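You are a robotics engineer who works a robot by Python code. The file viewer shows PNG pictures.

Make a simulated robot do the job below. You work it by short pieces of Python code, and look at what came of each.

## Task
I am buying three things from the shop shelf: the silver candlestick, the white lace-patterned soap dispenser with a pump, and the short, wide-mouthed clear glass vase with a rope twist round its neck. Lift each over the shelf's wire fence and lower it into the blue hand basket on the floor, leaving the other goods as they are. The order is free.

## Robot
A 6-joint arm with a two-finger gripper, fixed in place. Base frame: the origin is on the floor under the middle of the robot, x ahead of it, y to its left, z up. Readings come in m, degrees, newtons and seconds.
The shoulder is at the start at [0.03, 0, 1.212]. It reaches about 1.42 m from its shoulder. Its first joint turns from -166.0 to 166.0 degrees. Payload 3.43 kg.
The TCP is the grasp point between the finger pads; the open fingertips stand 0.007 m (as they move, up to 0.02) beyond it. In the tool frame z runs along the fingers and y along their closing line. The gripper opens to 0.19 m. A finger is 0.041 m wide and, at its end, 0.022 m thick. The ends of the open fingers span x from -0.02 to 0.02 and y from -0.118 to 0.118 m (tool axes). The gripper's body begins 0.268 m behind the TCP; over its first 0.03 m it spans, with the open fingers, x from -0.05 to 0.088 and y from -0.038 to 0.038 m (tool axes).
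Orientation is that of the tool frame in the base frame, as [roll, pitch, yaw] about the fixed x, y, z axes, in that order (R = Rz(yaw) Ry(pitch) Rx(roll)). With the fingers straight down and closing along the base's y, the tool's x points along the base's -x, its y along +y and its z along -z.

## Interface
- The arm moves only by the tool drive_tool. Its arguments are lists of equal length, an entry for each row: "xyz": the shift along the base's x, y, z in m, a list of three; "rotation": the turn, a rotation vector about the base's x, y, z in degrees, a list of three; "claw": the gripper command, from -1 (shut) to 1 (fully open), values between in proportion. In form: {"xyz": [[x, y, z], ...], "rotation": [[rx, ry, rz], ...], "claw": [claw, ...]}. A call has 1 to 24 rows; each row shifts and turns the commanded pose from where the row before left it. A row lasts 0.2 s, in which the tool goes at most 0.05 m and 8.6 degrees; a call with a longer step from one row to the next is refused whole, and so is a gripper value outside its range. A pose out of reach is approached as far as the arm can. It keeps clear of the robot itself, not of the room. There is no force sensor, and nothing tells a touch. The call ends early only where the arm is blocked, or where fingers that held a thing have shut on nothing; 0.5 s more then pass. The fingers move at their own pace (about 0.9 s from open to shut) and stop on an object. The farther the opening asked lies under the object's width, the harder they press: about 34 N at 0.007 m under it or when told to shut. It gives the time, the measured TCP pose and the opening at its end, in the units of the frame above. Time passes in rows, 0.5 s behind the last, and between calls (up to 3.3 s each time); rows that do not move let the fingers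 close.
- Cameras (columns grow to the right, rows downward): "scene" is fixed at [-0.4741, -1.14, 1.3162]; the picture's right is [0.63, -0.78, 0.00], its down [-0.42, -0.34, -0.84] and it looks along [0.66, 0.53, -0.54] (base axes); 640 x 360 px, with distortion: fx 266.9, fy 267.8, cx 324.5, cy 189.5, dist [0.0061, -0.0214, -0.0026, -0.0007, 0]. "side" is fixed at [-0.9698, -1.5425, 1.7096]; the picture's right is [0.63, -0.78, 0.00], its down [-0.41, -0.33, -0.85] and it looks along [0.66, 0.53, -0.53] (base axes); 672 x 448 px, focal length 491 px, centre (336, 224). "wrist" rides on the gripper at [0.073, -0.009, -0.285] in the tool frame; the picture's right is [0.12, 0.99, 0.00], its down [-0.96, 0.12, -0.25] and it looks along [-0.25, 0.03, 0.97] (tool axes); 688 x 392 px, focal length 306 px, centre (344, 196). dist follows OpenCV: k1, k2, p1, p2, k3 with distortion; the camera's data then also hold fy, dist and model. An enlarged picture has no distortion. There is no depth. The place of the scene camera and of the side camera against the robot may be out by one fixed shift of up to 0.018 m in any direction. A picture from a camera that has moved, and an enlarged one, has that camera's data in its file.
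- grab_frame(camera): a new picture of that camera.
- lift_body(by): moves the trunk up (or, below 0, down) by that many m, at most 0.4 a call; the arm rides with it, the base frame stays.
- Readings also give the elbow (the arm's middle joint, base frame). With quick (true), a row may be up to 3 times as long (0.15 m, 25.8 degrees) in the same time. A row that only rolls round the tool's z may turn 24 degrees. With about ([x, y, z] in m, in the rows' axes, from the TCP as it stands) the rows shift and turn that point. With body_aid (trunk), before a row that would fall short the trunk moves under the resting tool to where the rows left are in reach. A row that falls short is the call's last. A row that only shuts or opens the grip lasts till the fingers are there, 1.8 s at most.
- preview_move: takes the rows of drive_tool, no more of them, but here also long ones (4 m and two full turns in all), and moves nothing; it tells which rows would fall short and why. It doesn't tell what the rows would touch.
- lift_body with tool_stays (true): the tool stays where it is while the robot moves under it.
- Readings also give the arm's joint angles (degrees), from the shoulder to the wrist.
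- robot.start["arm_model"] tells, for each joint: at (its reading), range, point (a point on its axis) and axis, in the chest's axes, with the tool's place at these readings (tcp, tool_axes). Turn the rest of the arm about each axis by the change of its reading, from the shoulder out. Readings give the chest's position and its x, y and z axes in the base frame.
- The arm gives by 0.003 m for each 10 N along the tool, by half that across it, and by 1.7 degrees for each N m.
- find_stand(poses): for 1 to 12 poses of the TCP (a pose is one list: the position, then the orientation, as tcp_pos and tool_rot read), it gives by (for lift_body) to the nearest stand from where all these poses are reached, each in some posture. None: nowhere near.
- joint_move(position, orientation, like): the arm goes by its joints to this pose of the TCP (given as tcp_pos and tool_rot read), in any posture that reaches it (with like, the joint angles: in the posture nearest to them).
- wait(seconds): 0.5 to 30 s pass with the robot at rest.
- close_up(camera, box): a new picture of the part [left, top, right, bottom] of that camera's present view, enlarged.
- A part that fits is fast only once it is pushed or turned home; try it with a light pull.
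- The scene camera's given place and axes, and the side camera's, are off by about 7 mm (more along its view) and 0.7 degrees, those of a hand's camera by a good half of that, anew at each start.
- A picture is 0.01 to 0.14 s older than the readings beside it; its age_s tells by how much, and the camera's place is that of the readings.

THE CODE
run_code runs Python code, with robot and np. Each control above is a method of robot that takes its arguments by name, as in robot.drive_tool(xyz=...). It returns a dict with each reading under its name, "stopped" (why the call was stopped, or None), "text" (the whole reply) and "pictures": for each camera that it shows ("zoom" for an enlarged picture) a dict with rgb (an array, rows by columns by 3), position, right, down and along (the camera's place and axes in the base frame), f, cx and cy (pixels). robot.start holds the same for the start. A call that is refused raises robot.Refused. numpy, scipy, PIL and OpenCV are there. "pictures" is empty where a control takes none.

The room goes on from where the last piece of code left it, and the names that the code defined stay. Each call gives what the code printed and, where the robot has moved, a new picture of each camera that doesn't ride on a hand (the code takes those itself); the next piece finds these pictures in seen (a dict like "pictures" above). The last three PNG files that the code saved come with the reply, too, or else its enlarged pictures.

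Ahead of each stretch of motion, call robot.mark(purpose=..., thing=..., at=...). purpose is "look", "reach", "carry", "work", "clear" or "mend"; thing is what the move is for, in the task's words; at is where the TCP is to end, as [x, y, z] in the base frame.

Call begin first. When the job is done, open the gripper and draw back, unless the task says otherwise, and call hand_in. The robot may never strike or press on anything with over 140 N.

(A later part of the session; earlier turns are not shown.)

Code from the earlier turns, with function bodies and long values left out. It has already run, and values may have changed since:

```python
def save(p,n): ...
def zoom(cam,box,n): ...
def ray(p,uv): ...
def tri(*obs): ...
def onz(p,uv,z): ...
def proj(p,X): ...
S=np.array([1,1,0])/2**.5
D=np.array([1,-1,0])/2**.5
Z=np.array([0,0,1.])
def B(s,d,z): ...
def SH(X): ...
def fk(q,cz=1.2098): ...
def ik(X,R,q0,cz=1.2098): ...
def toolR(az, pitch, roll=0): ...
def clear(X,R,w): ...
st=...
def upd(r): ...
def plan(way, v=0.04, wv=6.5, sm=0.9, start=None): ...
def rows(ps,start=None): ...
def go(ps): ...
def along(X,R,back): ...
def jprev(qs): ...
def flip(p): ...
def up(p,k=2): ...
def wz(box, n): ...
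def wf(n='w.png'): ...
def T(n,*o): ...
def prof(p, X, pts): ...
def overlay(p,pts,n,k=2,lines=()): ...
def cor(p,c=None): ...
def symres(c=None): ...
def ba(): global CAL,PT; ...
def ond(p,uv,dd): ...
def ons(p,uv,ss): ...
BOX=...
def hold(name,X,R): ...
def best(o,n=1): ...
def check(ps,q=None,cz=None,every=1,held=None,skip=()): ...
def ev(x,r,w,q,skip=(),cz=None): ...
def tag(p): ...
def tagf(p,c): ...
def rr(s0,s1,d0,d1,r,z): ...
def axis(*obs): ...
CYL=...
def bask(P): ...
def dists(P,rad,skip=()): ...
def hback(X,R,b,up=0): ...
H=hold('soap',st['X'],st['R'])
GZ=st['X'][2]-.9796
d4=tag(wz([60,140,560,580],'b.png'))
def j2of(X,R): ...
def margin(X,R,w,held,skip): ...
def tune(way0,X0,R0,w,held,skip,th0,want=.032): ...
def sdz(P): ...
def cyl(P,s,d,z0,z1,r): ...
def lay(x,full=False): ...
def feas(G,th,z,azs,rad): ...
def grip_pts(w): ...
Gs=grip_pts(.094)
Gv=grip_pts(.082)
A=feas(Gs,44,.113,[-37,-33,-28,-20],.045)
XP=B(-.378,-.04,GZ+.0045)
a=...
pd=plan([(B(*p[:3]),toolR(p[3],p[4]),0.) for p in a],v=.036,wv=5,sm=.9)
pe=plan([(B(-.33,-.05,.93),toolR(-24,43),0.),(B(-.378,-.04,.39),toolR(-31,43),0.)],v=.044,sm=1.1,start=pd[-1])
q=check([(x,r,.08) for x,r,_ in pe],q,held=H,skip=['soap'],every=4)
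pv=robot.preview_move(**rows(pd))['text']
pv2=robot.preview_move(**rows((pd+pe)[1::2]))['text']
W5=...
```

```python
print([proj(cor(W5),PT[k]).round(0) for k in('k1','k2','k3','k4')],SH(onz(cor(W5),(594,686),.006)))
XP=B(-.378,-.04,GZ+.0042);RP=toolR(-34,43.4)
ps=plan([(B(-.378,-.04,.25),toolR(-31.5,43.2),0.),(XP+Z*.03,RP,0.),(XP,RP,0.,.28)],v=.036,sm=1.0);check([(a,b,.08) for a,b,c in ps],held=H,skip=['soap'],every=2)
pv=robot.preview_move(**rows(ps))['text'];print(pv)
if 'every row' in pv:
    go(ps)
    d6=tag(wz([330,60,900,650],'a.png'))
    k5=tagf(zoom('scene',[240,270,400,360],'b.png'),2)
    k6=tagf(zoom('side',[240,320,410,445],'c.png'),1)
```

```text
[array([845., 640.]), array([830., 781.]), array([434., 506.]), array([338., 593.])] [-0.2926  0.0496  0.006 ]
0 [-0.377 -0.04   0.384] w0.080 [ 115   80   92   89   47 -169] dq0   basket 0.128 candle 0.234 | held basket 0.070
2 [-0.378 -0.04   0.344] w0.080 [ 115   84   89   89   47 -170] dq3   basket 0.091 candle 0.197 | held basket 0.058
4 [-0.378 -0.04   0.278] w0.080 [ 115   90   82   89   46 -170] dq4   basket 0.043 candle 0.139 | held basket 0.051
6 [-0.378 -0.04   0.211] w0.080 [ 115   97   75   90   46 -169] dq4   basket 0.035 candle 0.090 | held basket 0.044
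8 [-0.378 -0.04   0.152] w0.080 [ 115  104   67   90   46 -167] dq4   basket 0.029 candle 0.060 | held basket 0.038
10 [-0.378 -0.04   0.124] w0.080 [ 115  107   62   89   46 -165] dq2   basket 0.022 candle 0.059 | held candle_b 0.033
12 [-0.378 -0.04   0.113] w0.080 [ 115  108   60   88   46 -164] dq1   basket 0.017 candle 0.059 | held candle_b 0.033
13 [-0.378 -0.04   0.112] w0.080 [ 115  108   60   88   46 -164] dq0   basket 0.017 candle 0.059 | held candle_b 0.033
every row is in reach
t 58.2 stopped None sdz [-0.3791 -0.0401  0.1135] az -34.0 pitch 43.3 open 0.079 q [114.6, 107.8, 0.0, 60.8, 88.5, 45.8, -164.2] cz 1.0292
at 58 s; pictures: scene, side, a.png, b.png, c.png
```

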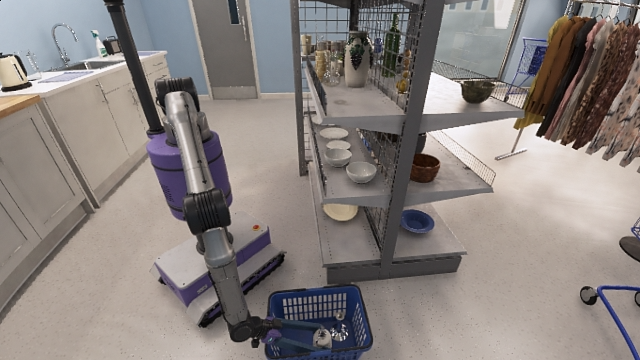

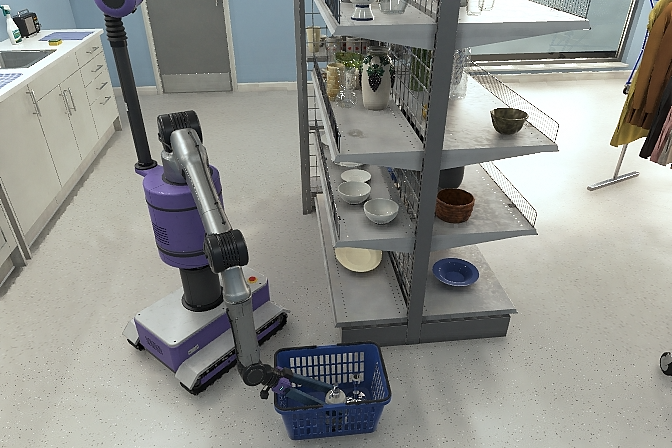

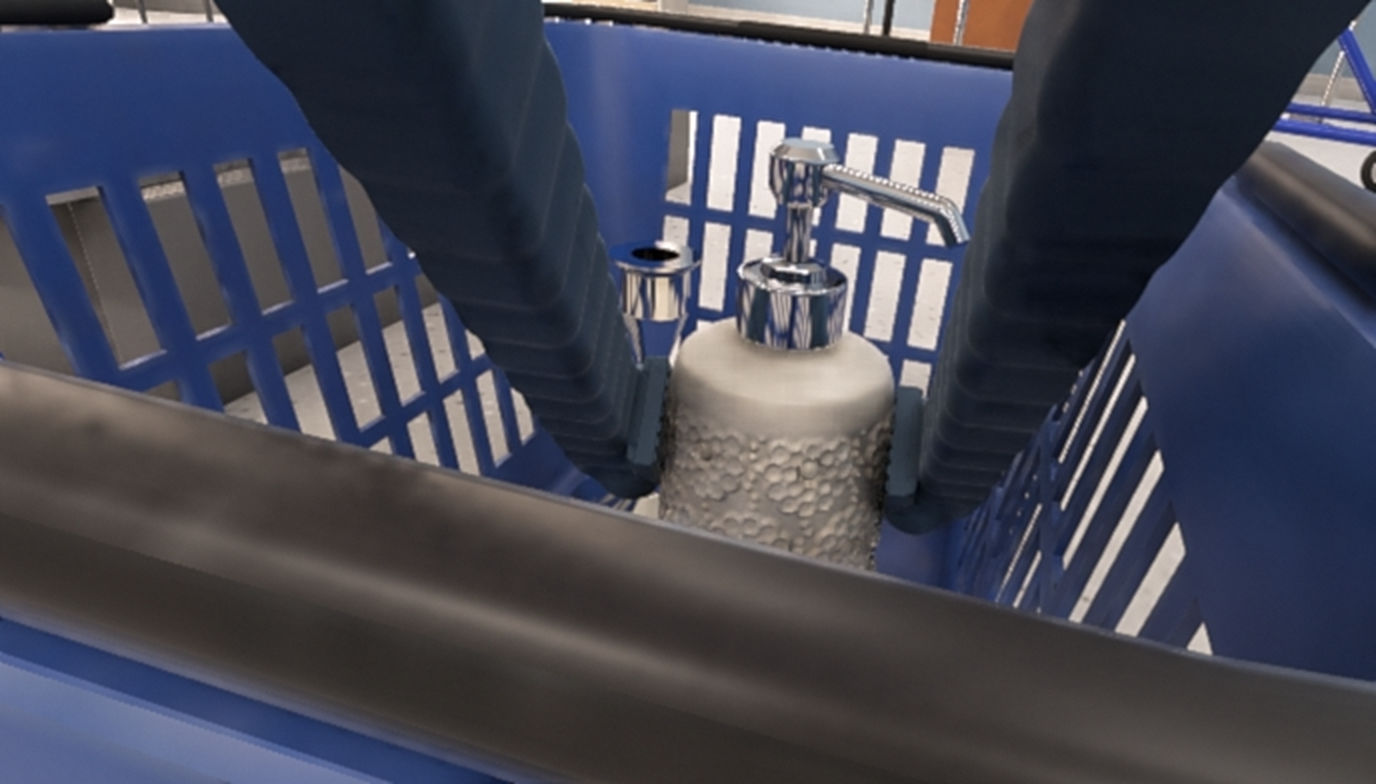

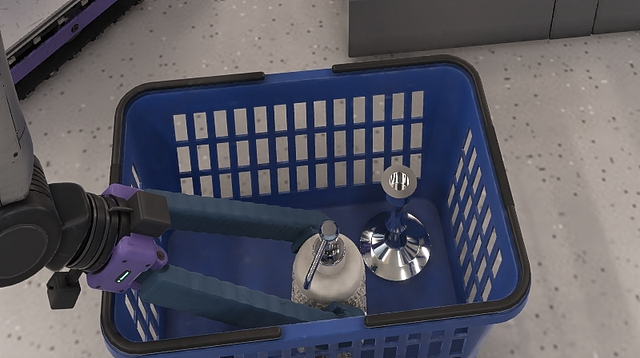

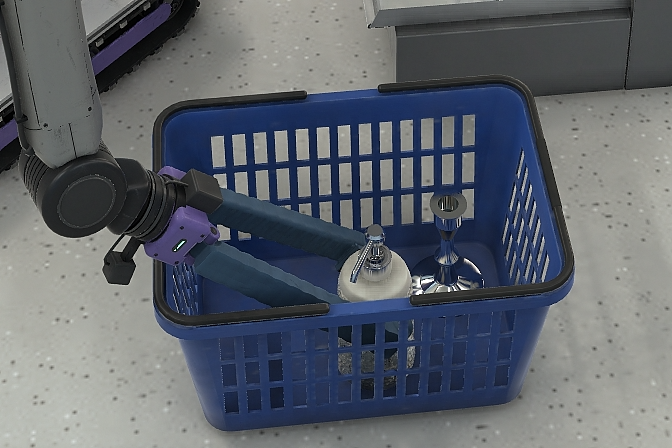

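```python
CYL['soap']=(-.379,-.04,.004,.145,.042);CYL['pump']=(-.405,-.05,.165,.05,.035)
VS,VD=.5453,.1136
for k in('vase','vase_b'):CYL.pop(k)
CYL.update(vase=(VS,VD,.9796,.125,.033),vase_b=(VS,VD,.9796,.055,.051),vase_m=(VS,VD,1.105,.02,.039),vase_t=(VS,VD,1.125,.022,.046),weave=(.6545,.0757,.9796,.156,.043),grape=(.513,.241,.9796,.255,.064),grapes=(.535,.180,1.07,.08,.016),grapes2=(.455,.228,1.07,.08,.02))
BOX['f3']=([.012,.012,.979],[1.22,.022,1.056])
RV=toolR(-22,46.5);XV=B(VS,VD,.9796+.099)
p0=(st['X'],st['R'],.097)
XU=B(-.27,-.06,.9)
pa=[p0]+plan([(along(st['X'],st['R'],.125),st['R'],.097,.75),(B(-.39,-.135,.33),toolR(-30,44),.097),(XU,toolR(-18,45),.09)],v=.048,sm=.9,start=p0);print(len(pa))
q=check(pa)
XPRE=hback(XV,RV,.075,.033)
wayb=[(B(-.17,-.05,1.08),toolR(-15,45),.085),(B(-.05,-.04,1.135),toolR(-15,45),.082),(B(.1,.02,1.13),toolR(-15,45),.082),(B(.25,.065,1.115),toolR(-15,45),.082),(B(.40,.066,1.113),toolR(-14,46),.082),(XPRE,toolR(-19,46.5),.082)]
pb=plan(wayb,v=.047,start=pa[-1]);print(len(pb));q=check(pb,q)
pc=plan([(hback(XV,RV,.03,.006),RV,.082),(XV,RV,.082)],v=.02,start=pb[-1]);q=check(pc,q)
```

```text
23
0 [-0.379 -0.04   0.114] w0.097 [ 115  108   60   88   46 -164] dq1   pump 0.000 soap 0.001 
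1 [-0.38  -0.043  0.116] w0.097 [ 115  108   61   88   46 -164] dq1   pump 0.000 soap 0.002 
2 [-0.382 -0.056  0.128] w0.097 [ 116  106   63   88   46 -166] dq3   pump 0.000 soap 0.004 
3 [-0.386 -0.078  0.15 ] w0.097 [ 118  104   67   88   46 -168] dq4   pump 0.000 soap 0.009 
4 [-0.391 -0.102  0.174] w0.097 [ 120  101   72   87   47 -170] dq4   pump 0.001 basket 0.010 
5 [-0.394 -0.122  0.204] w0.097 [ 122   98   76   86   47 -171] dq4   basket 0.010 pump 0.016 
6 [-0.394 -0.131  0.243] w0.097 [ 123   93   81   85   47 -172] dq5   basket 0.014 pump 0.036 
7 [-0.392 -0.133  0.289] w0.097 [ 123   89   86   83   47 -172] dq5   basket 0.032 pump 0.067 
8 [-0.387 -0.132  0.335] w0.097 [ 122   84   90   82   47 -172] dq5   basket 0.076 pump 0.105 
9 [-0.379 -0.128  0.38 ] w0.096 [ 122   79   94   81   47 -171] dq5   basket 0.122 pump 0.147 
10 [-0.37  -0.122  0.425] w0.096 [ 121   75   98   81   47 -171] dq5   basket 0.168 pump 0.190 
11 [-0.36  -0.117  0.471] w0.095 [ 120   70  102   79   47 -169] dq5   basket 0.214 pump 0.234 
12 [-0.351 -0.111  0.516] w0.095 [ 119   66  105   78   47 -167] dq4   basket 0.261 pump 0.278 
13 [-0.341 -0.105  0.561] w0.094 [ 119   61  107   76   47 -165] dq4   b2 0.291 basket 0.307 
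14 [-0.332 -0.099  0.606] w0.094 [ 118   57  110   74   48 -162] dq4   b2 0.280 basket 0.350 
15 [-0.322 -0.093  0.651] w0.093 [ 117   52  111   71   49 -158] dq4   b2 0.271 b3 0.392 
16 [-0.313 -0.087  0.696] w0.093 [ 116   48  112   68   50 -154] dq4   b2 0.268 b3 0.355 
17 [-0.303 -0.081  0.741] w0.092 [ 115   44  113   65   51 -149] dq4   b2 0.273 b3 0.319 
18 [-0.294 -0.075  0.787] w0.091 [ 115   40  113   62   53 -145] dq5   b3 0.284 b2 0.285 
19 [-0.284 -0.069  0.832] w0.091 [ 114   36  112   59   55 -140] dq5   b3 0.253 f3 0.280 
20 [-0.276 -0.064  0.872] w0.090 [ 113   33  111   57   57 -136] dq4   b3 0.230 f3 0.254 
21 [-0.271 -0.061  0.895] w0.090 [ 112   31  111   56   59 -133] dq2   b3 0.220 f3 0.241 
22 [-0.27 -0.06  0.9 ] w0.090 [ 112   30  111   55   59 -133] dq1   b3 0.218 f3 0.238 
23
0 [-0.267 -0.06   0.905] w0.090 [ 112   30  111   55   59 -132] dq0   b3 0.214 f3 0.234 
1 [-0.256 -0.059  0.925] w0.089 [ 112   28  111   55   60 -131] dq2   b3 0.201 f3 0.219 
2 [-0.236 -0.057  0.962] w0.088 [ 111   24  111   53   62 -128] dq4   b3 0.181 f3 0.195 
3 [-0.213 -0.054  1.002] w0.087 [ 110   21  111   52   64 -124] dq4   b3 0.162 f3 0.174 
4 [-0.19  -0.052  1.042] w0.086 [ 108   17  111   51   66 -120] dq4   b3 0.151 f3 0.154 
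5 [-0.162 -0.049  1.076] w0.085 [ 107   13  111   50   67 -117] dq4   f3 0.131 b3 0.147 
6 [-0.125 -0.046  1.1  ] w0.084 [ 105    9  113   50   67 -114] dq4   f3 0.108 b3 0.140 
7 [-0.084 -0.042  1.119] w0.083 [ 102    5  115   50   67 -111] dq4   f3 0.095 b3 0.136 
8 [-0.042 -0.034  1.13 ] w0.082 [  98    2  118   51   65 -108] dq4   f3 0.084 b3 0.136 
9 [ 0.001 -0.019  1.133] w0.082 [  93    0  120   52   62 -105] dq5   f3 0.072 b3 0.134 
10 [ 0.044 -0.002  1.132] w0.082 [  88   -2  122   53   57 -102] dq6   f3 0.053 b4 0.112 
11 [0.087 0.014 1.13 ] w0.082 [ 81  -3 124  54  53 -98] dq6   f3 0.052 b4 0.090 
12 [0.13  0.029 1.127] w0.082 [ 75  -4 125  55  48 -95] dq6   f3 0.048 b4 0.080 
13 [0.174 0.042 1.123] w0.082 [ 68  -5 126  56  43 -91] dq7   f3 0.044 b4 0.073 
14 [0.218 0.055 1.118] w0.082 [ 62  -5 127  56  38 -87] dq7   f3 0.039 b4 0.066 
15 [0.263 0.063 1.116] w0.082 [ 55  -5 128  56  33 -82] dq7   f3 0.037 b4 0.061 
16 [0.309 0.065 1.114] w0.082 [ 48  -5 128  53  29 -75] dq7   f3 0.036 b4 0.059 
17 [0.355 0.066 1.114] w0.082 [ 41  -5 127  49  25 -66] dq9   f3 0.035 b4 0.057 
18 [0.401 0.063 1.113] w0.082 [ 34  -5 127  41  20 -54] dq12   f3 0.034 vase_t 0.054 
19 [0.446 0.057 1.112] w0.082 [ 26  -4 126  26  16 -33] dq21   vase_t 0.029 f3 0.034 
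20 [0.487 0.05  1.112] w0.082 [ 19  -3 125   4  14  -5] dq28   vase_t 0.019 vase_m 0.024 
21 [0.511 0.046 1.112] w0.082 [ 15  -2 124 -10  15  12] dq17   vase_t 0.023 vase_m 0.028 
22 [0.516 0.045 1.112] w0.082 [ 14  -2 124 -13  15  16] dq3   vase_t 0.019 vase_m 0.024 
0 [0.517 0.046 1.111] w0.082 [ 14  -2 124 -13  15  16] dq1   vase_t 0.019 vase_m 0.023 
1 [0.519 0.052 1.107] w0.082 [ 14  -1 124 -15  15  19] dq3   vase_t 0.017 vase_m 0.019 
2 [0.524 0.064 1.099] w0.082 [ 14   0 123 -19  14  23] dq5   vase_m 0.011 vase_t 0.014 
3 [0.53  0.078 1.091] w0.082 [ 13   2 122 -24  13  29] dq5   vase_m 0.007 vase_t 0.009 
4 [0.536 0.092 1.084] w0.082 [ 13   4 121 -26  13  32] dq3   vase_m 0.002 vase_t 0.005 
5 [0.542 0.105 1.08 ] w0.082 [ 14   6 120 -27  13  32] dq1   vase_m 0.000 vase_t 0.000 
6 [0.545 0.112 1.079] w0.082 [ 14   6 119 -27  13  32] dq1   vase_m 0.000 vase_t 0.000 
7 [0.545 0.114 1.079] w0.082 [ 14   7 119 -27  13  32] dq0   vase_m 0.000 vase_t 0.000
at 58 s; pictures: none, as the robot has not moved
```

```python
vh=np.array([0,.01,.028,.05,.068,.08,.092,.106,.12,.138,.154,.166]);vr=np.array([.035,.046,.051,.045,.032,.032,.032,.030,.033,.037,.0415,.0455])
def vclear(X,R,w):
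    P=sdz(grip_pts(w)[:,:3]@R.T+X);h=P[:,2]-.9796;m=h<.167;c=np.hypot(P[m,0]-VS,P[m,1]-VD)-np.interp(h[m],vh,vr);return round(c.min(),4),round(h[m][c.argmin()],3)
for th in(43,46.5):print(th,[vclear(XV,toolR(-22,th),w) for w in(.082,.072,.066)])
pa=[p0]+plan([(B(-.385,-.128,.2),toolR(-32,43.5),.097,.75),(B(-.378,-.13,.33),toolR(-26,44),.097),(XU,toolR(-18,45),.09)],v=.048,sm=.9,start=p0);print(len(pa))
q=check(pa[:10]);q=check(pa[10:],q,every=30)
pv=robot.preview_move(**rows(pa))['text'];print(pv)
if 'every row' in pv and len(pa)<=24:
    robot.mark(purpose='clear',thing='white lace-patterned soap dispenser',at=XU.tolist())
    r=go(pa)
    k6=tagf(zoom('side',[240,320,410,445],'c.png'),1)
    XPRE=hback(XV,RV,.078,.033)-S*.012
    wayb[-1]=(XPRE,toolR(-17,46.5),.082,.7)
    pb=plan(wayb,v=.048);pv=robot.preview_move(**rows(pb))['text'];print(len(pb),pv)
    if not r['stopped'] and 'every row' in pv:
        robot.mark(purpose='reach',thing='clear glass vase with a rope twist',at=XV.tolist())
        go(pb);W6=tag(wf('w.png'));e2=tag(wz([420,150,960,600],'a.png'))
```

```text
43 [(np.float64(0.0012), np.float64(0.135)), (np.float64(-0.0025), np.float64(0.135)), (np.float64(-0.0049), np.float64(0.131))]
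46.5 [(np.float64(0.0), np.float64(0.144)), (np.float64(-0.0035), np.float64(0.139)), (np.float64(-0.0057), np.float64(0.136))]
23
0 [-0.379 -0.04   0.114] w0.097 [ 115  108   60   88   46 -164] dq1   pump 0.000 soap 0.001 
1 [-0.379 -0.043  0.116] w0.097 [ 115  108   61   88   46 -164] dq1   pump 0.000 soap 0.001 
2 [-0.38  -0.055  0.128] w0.097 [ 116  106   63   88   46 -166] dq3   pump 0.000 soap 0.002 
3 [-0.382 -0.077  0.15 ] w0.097 [ 118  104   68   87   46 -168] dq4   pump 0.000 soap 0.004 
4 [-0.383 -0.102  0.175] w0.097 [ 120  101   72   86   47 -170] dq4   pump 0.000 basket 0.018 
5 [-0.384 -0.12   0.205] w0.097 [ 121   97   76   84   47 -171] dq4   pump 0.008 basket 0.021 
6 [-0.383 -0.128  0.244] w0.097 [ 122   93   80   82   47 -171] dq4   basket 0.026 pump 0.029 
7 [-0.38  -0.129  0.29 ] w0.097 [ 122   89   85   80   47 -171] dq5   basket 0.042 pump 0.062 
8 [-0.375 -0.128  0.336] w0.097 [ 122   84   89   78   47 -170] dq5   basket 0.082 pump 0.103 
9 [-0.368 -0.124  0.381] w0.096 [ 121   79   93   77   47 -170] dq5   basket 0.126 pump 0.146 
0 [-0.36  -0.118  0.426] w0.096 [ 120   75   97   77   47 -169] dq5   basket 0.172 pump 0.190 
12 [-0.27 -0.06  0.9 ] w0.090 [ 112   30  111   55   59 -133] dq1   b3 0.218 f3 0.238 
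every row is in reach
t 63.5 stopped None sdz [-0.2693 -0.0595  0.9021] az -18.0 pitch 45.1 open 0.0908 q [112.1, 30.1, 0.0, 110.4, 55.1, 59.0, -132.2] cz 1.0291
23 would fall short: row 17, 18, 19, 20, 21, 22, 23 (row 17: the arm would meet the robot's body; short by 0.028 m and 0.0 degrees; another posture of the arm reaches the last pose; with body_aid the robot looks for a place from which the rows are in reach)
at 64 s; pictures: scene, side, c.png
```

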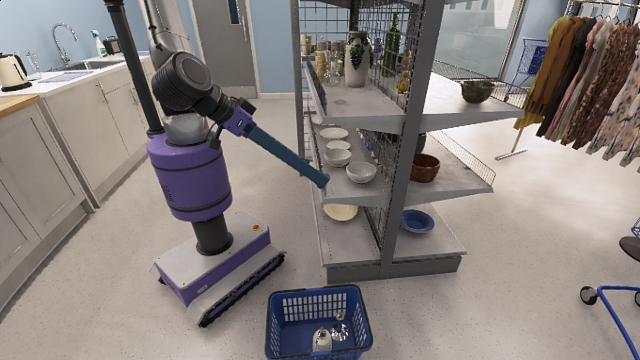

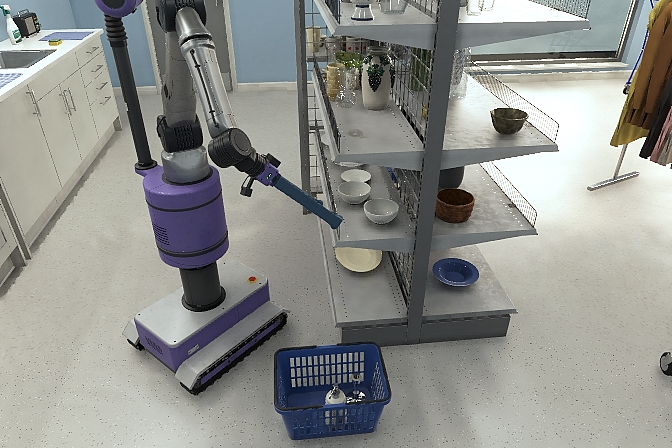

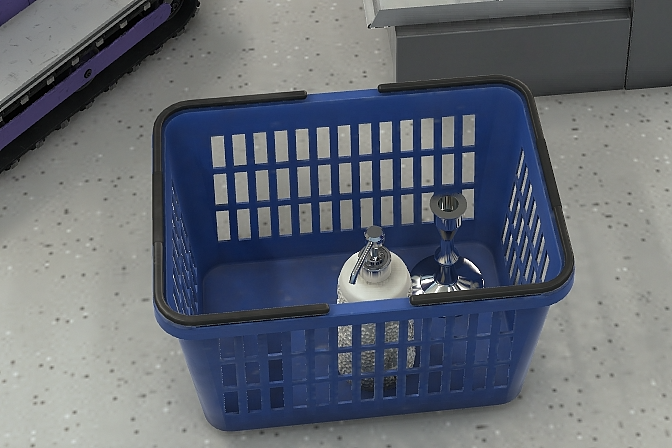

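```python
wayb=[(B(-.17,-.05,1.08),toolR(-15,45),.085),(B(-.05,-.04,1.135),toolR(-15,45),.082),(B(.1,.028,1.13),toolR(-15,45),.082),(B(.25,.078,1.113),toolR(-15,45),.082),(B(.40,.074,1.11),toolR(-13,46),.082),(XPRE,toolR(-17,46.5),.082,.7)]
pb=plan(wayb,v=.048);check(pb,every=2);pv=robot.preview_move(**rows(pb))['text'];print(len(pb),pv)
if 'every row' in pv:
    robot.mark(purpose='reach',thing='clear glass vase with a rope twist',at=XV.tolist())
    go(pb);W6=tag(wf('w.png'));e2=tag(wz([420,150,960,600],'a.png'));s11=tagf(zoom('side',[300,35,405,125],'b.png'),1)
```

```text
0 [-0.267 -0.059  0.907] w0.090 [ 112   30  111   55   59 -132] dq0   b3 0.213 f3 0.233 
2 [-0.233 -0.056  0.967] w0.088 [ 111   24  111   53   62 -127] dq4   b3 0.179 f3 0.192 
4 [-0.185 -0.051  1.05 ] w0.086 [ 108   16  111   50   66 -119] dq4   f3 0.149 b3 0.150 
6 [-0.113 -0.045  1.106] w0.084 [ 104    8  114   50   67 -113] dq4   f3 0.103 b3 0.138 
8 [-0.026 -0.028  1.132] w0.082 [  96    1  118   51   64 -107] dq4   f3 0.080 b3 0.135 
10 [0.061 0.01  1.131] w0.082 [  85   -2  122   54   55 -100] dq6   f3 0.052 b4 0.096 
12 [0.15  0.045 1.124] w0.082 [ 71  -4 125  56  46 -93] dq7   f3 0.045 b4 0.070 
14 [0.241 0.072 1.115] w0.082 [ 58  -4 126  57  35 -84] dq7   f3 0.038 b4 0.055 
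16 [0.335 0.076 1.111] w0.082 [ 44  -4 127  52  27 -72] dq7   f3 0.036 b4 0.051 
18 [0.42  0.067 1.11 ] w0.082 [ 32  -4 126  40  19 -51] dq12   f3 0.032 vase_t 0.039 
20 [0.482 0.048 1.111] w0.082 [ 21  -3 126  13  15 -16] dq19   vase_t 0.023 vase_m 0.028 
22 [0.503 0.042 1.112] w0.082 [ 17  -3 125   0  15  -1] dq3   vase_t 0.027 vase_m 0.032 
23 every row is in reach
t 68.6 stopped None sdz [0.5016 0.0402 1.1071] az -17.3 pitch 46.5 open 0.0817 q [16.9, -3.3, 0.0, 125.6, -1.0, 14.2, 0.9] cz 1.028
at 69 s; pictures: scene, side, w.png, a.png, b.png
```

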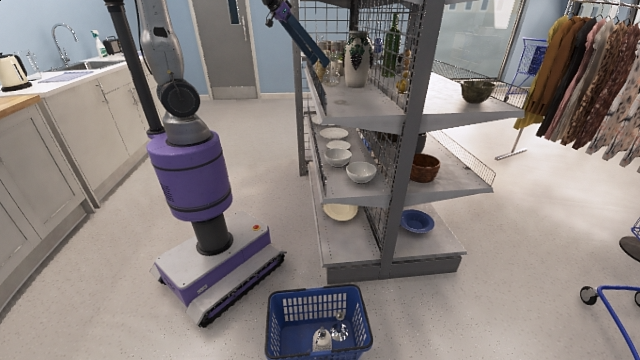

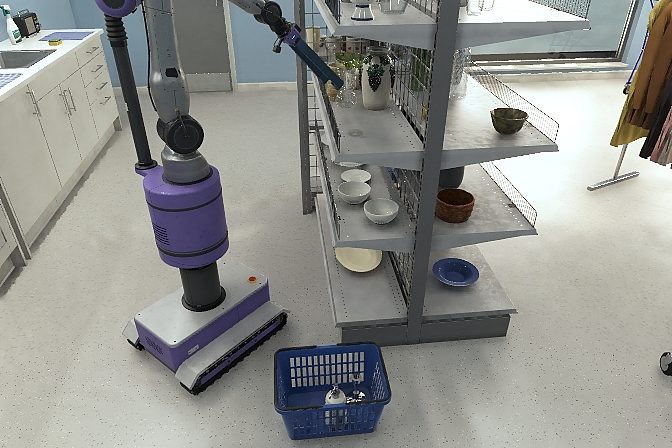

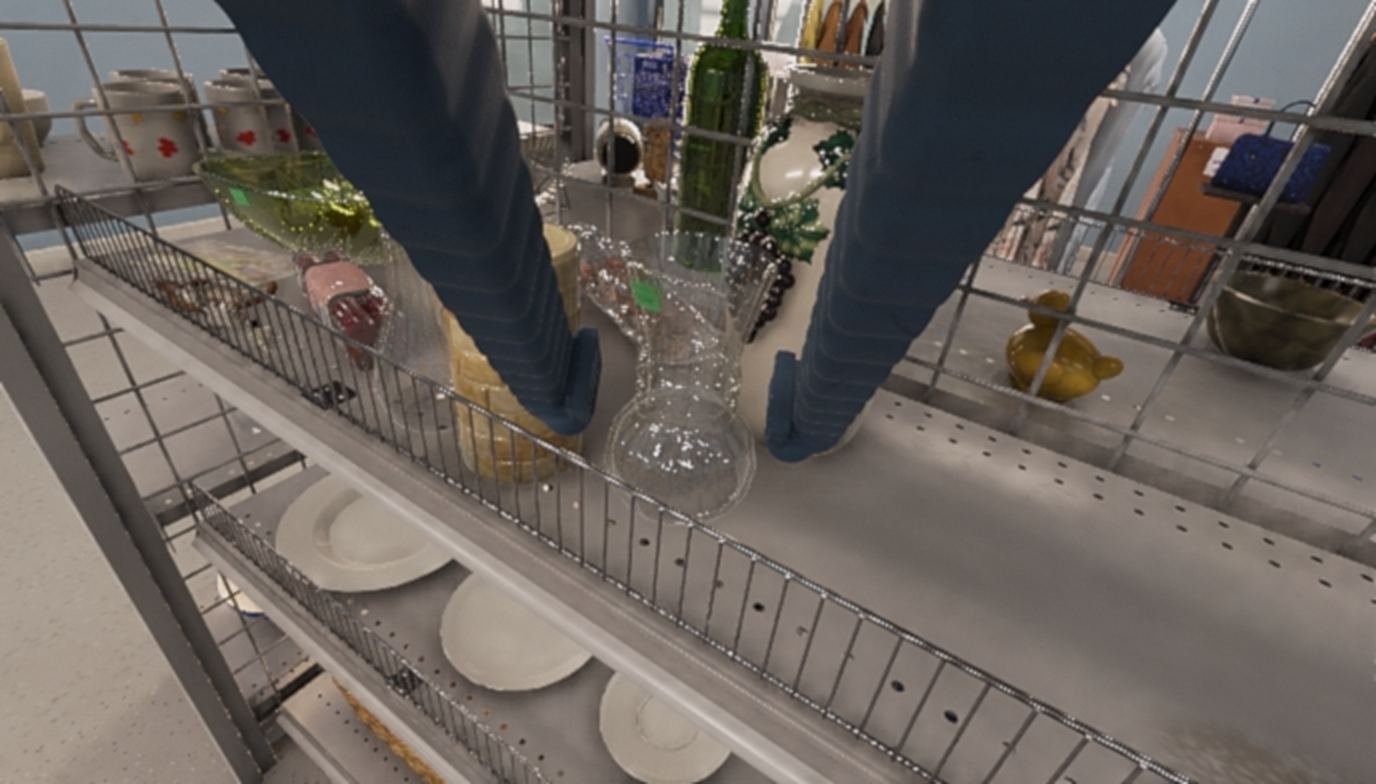

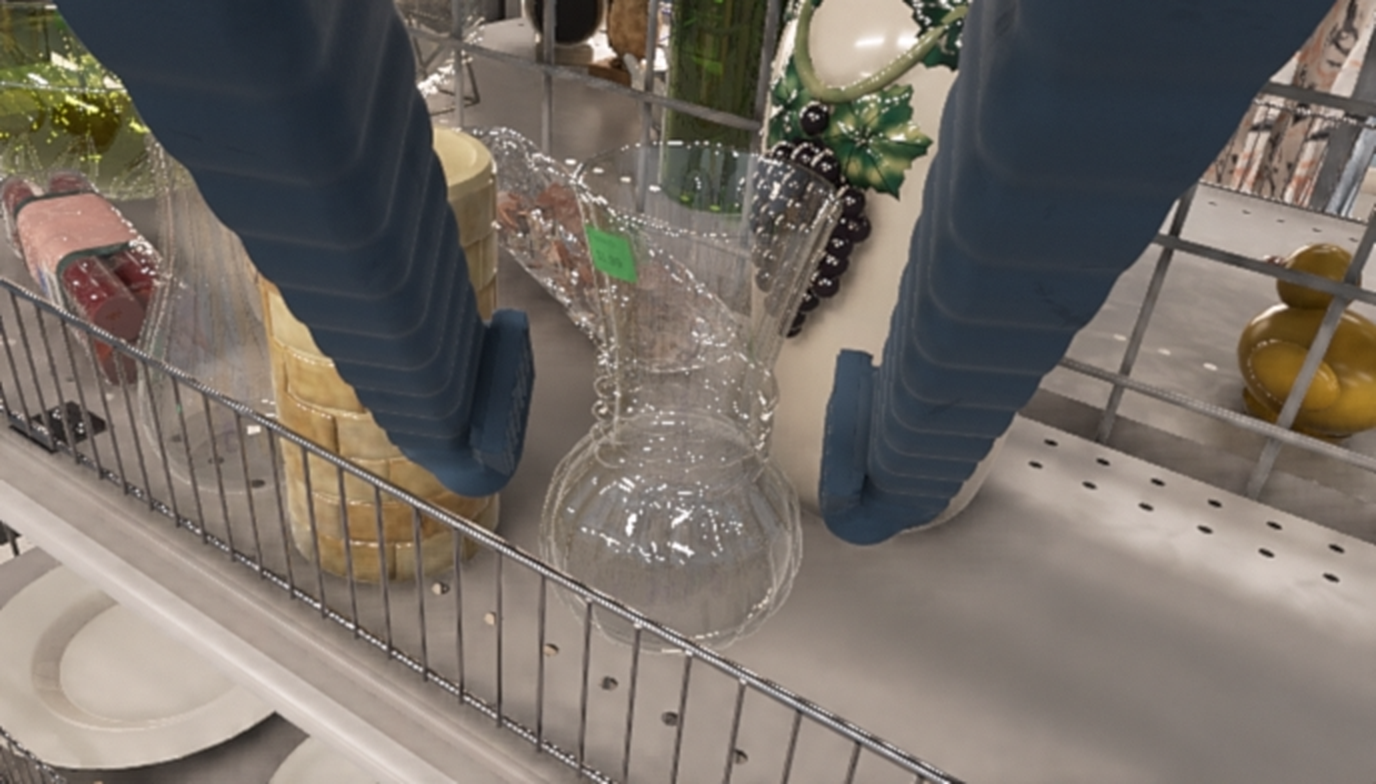

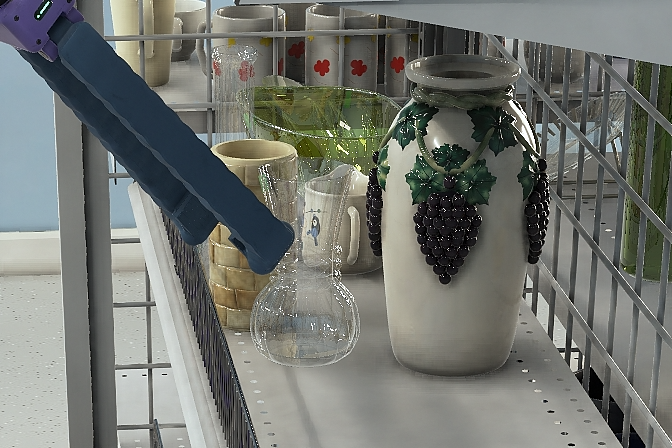

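```python
Xv=axis((e2,(540,525),(803,545)),(e2,(593,392),(779,402)),(e2,(575,178),(842,205)),(s11,(249,325),(361,325)),(s11,(259,165),(356,165)),(d4,(657,625),(967,575)))
prof(cor(e2),Xv,[((540,525),(803,545)),((593,392),(779,402)),((603,340),(775,355)),((596,290),(795,305)),((583,225),(822,245)),((575,178),(842,205))])
Xw=axis((e2,(272,370),(497,300)),(s11,(209,152),(298,150)),(d4,(289,192),(608,175)))
print('fk',SH(fk(st['q'],st['cz'])[0]))
VS,VD=SH(Xv)[:2]
RV=toolR(-21,46.5);XV=hback(B(VS,VD,.9796+.099),RV,.002)
pc=plan([(hback(XV,RV,.045,.006),RV,.082),(XV,RV,.082,.8)],v=.02,sm=.8);pc=[(a,b,.082) for a,b,c in pc];q=check(pc,skip=['vase','vase_m','vase_t','vase_b']);print([vclear(*p)[0] for p in pc])
pv=robot.preview_move(**rows(pc))['text'];print(pv)
if 'every row' in pv and abs(VS-.5453)<.004 and abs(VD-.1136)<.004:
    robot.mark(purpose='reach',thing='clear glass vase with a rope twist',at=XV.tolist())
    go(pc);e3=tag(wz([420,150,960,640],'a.png'));s12=tagf(zoom('side',[300,35,405,125],'b.png'),1)
```

```text
[0.5393 0.1103] [ 0.0001  0.      0.0003 -0.0001  0.0005 -0.0007]
[0.5392 0.1104 1.0048] width 0.1024
[0.5392 0.1103 1.0675] width 0.0665
[0.5399 0.11   1.0875] width 0.0599
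[0.5395 0.1102 1.1068] width 0.0673
[0.5394 0.1102 1.1293] width 0.0782
[0.539  0.1105 1.1442] width 0.0855
[0.6529 0.0755] [ 0.0004  0.0006 -0.0009]
fk [0.5021 0.0393 1.1085]
0 [0.503 0.042 1.106] w0.082 [ 17  -3 126  -2  14   2] dq2   f3 0.027 weave 0.052 
1 [0.507 0.049 1.1  ] w0.082 [ 16  -2 125  -8  13   9] dq7   f3 0.021 weave 0.044 
2 [0.515 0.061 1.091] w0.082 [ 15   0 125 -16  12  20] dq11   f3 0.013 weave 0.031 
3 [0.523 0.074 1.085] w0.082 [ 14   2 123 -22  12  26] dq6   f3 0.019 weave 0.021 
4 [0.529 0.087 1.082] w0.082 [ 14   3 122 -22  12  27] dq2   weave 0.014 f3 0.028 
5 [0.534 0.099 1.08 ] w0.082 [ 15   5 121 -22  12  26] dq1   weave 0.012 grape 0.035 
6 [0.538 0.107 1.079] w0.082 [ 15   6 120 -21  12  25] dq1   weave 0.011 grape 0.027 
7 [0.538 0.108 1.079] w0.082 [ 15   6 120 -21  12  25] dq0   weave 0.012 grape 0.025 
[np.float64(0.0328), np.float64(0.0274), np.float64(0.0198), np.float64(0.0133), np.float64(0.0084), np.float64(0.0039), np.float64(0.0016), np.float64(0.0009)]
every row is in reach
at 69 s; pictures: scene, side
```

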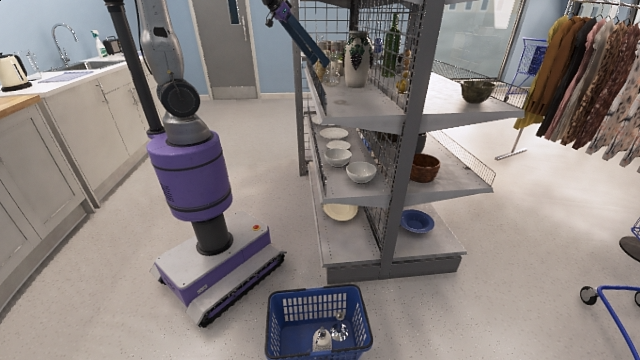

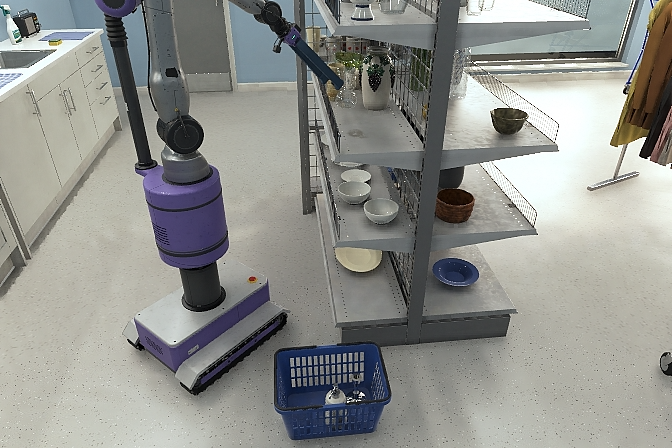

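```python
CYL.update(vase=(VS,VD,.9796,.125,.033),vase_b=(VS,VD,.9796,.055,.051),vase_m=(VS,VD,1.105,.02,.039),vase_t=(VS,VD,1.125,.022,.046),weave=(.6529,.0755,.9796,.156,.043),grapes=(.53,.178,1.07,.08,.016))
VK=['vase','vase_m','vase_t','vase_b']
pc=plan([(hback(XV,RV,.042,.010),RV,.085),(XV,RV,.085,.8)],v=.02,sm=.8);pc=[(a,b,.0855) for a,b,c in pc];q=check(pc,skip=VK)
robot.mark(purpose='reach',thing='clear glass vase with a rope twist',at=XV.tolist())
go(pc);e3=tag(wz([420,150,960,640],'a.png'));s12=tagf(zoom('side',[300,35,405,125],'b.png'),1)
```

```text
0 [0.503 0.042 1.106] w0.086 [ 17  -3 126  -2  14   2] dq1   f3 0.027 weave 0.049 
1 [0.508 0.049 1.102] w0.086 [ 16  -2 125  -7  13   8] dq6   f3 0.023 weave 0.041 
2 [0.516 0.062 1.094] w0.086 [ 15   0 124 -15  13  18] dq10   f3 0.017 weave 0.028 
3 [0.523 0.075 1.088] w0.086 [ 14   2 123 -21  13  25] dq6   weave 0.017 f3 0.022 
4 [0.529 0.088 1.084] w0.086 [ 14   3 122 -22  12  26] dq2   weave 0.011 f3 0.029 
5 [0.535 0.1   1.081] w0.086 [ 15   5 121 -21  12  26] dq1   weave 0.008 grapes 0.031 
6 [0.538 0.107 1.079] w0.086 [ 15   6 120 -21  12  25] dq1   weave 0.008 grapes 0.023 
7 [0.538 0.108 1.079] w0.086 [ 15   6 120 -21  12  25] dq0   weave 0.008 grapes 0.022 
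t 71.2 stopped None sdz [0.5396 0.1107 1.0825] az -20.7 pitch 46.3 open 0.0848 q [14.9, 5.6, 0.0, 119.3, -19.1, 12.2, 23.3] cz 1.028
at 71 s; pictures: scene, side, a.png, b.png
```

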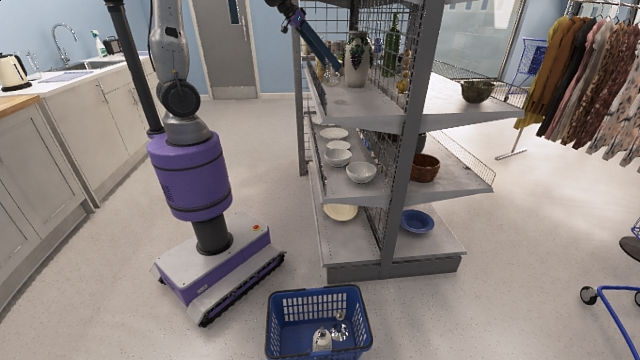

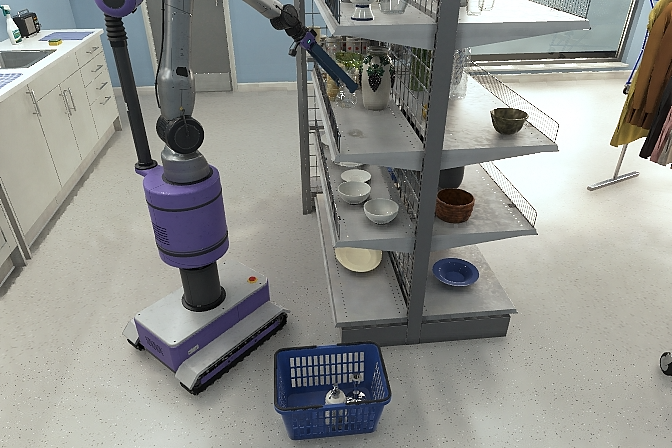

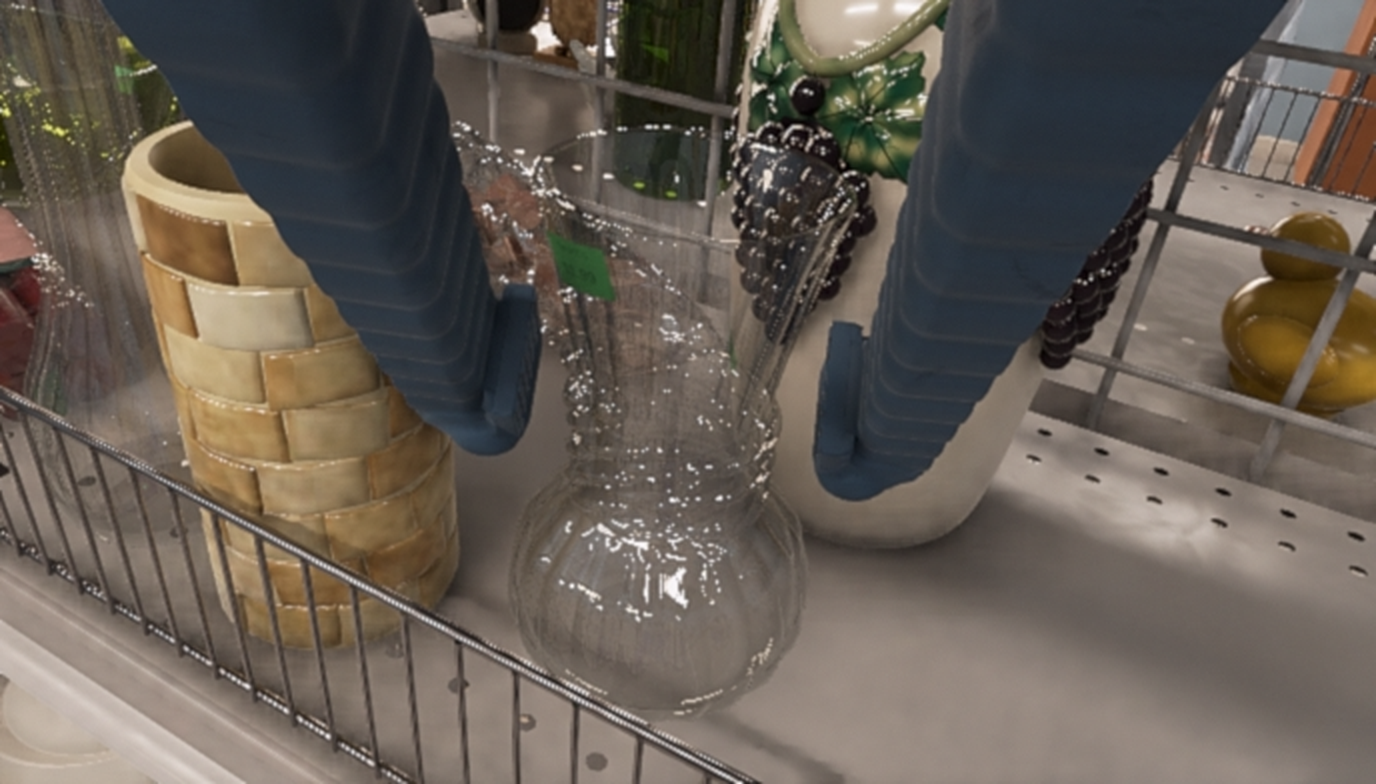

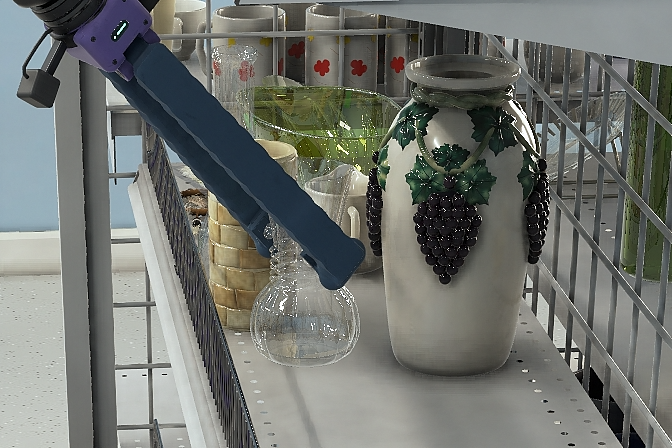

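```python
Xc=hback(st['X'],st['R'],.0015,-.003)
r=go([(Xc,st['R'],.078),(Xc,st['R'],0.),(Xc,st['R'],0.)])
e4=tag(wz([420,150,960,640],'a.png'))
GZ=st['X'][2]-.9796;XG3,RG3=st['X'].copy(),st['R'].copy();print(GZ)
H=hold('vase',XG3,RG3)
if .058<r['opening']<.08:
    XP=B(-.295,-.13,GZ+.0045)
    robot.mark(purpose='carry',thing='clear glass vase with a rope twist',at=XP.tolist())
    go(plan([(XG3+Z*.016-S*.004-D*.007,RG3,0.)],v=.011,sm=.6))
    e5=tag(wz([420,150,960,640],'c.png'));s12=tagf(zoom('side',[300,35,405,125],'b.png'),1)
```

```text
t 72.6 stopped None sdz [0.5367 0.1092 1.0796] az -20.9 pitch 46.4 open 0.068 q [14.9, 5.6, 0.0, 119.6, -19.7, 12.0, 23.6] cz 1.028
0.09999999999999987
t 73.8 stopped None sdz [0.5348 0.1022 1.0938] az -20.6 pitch 46.5 open 0.068 q [14.9, 4.1, 0.0, 119.2, -16.7, 13.9, 20.7] cz 1.028
at 74 s; pictures: scene, side, a.png, c.png, b.png
```

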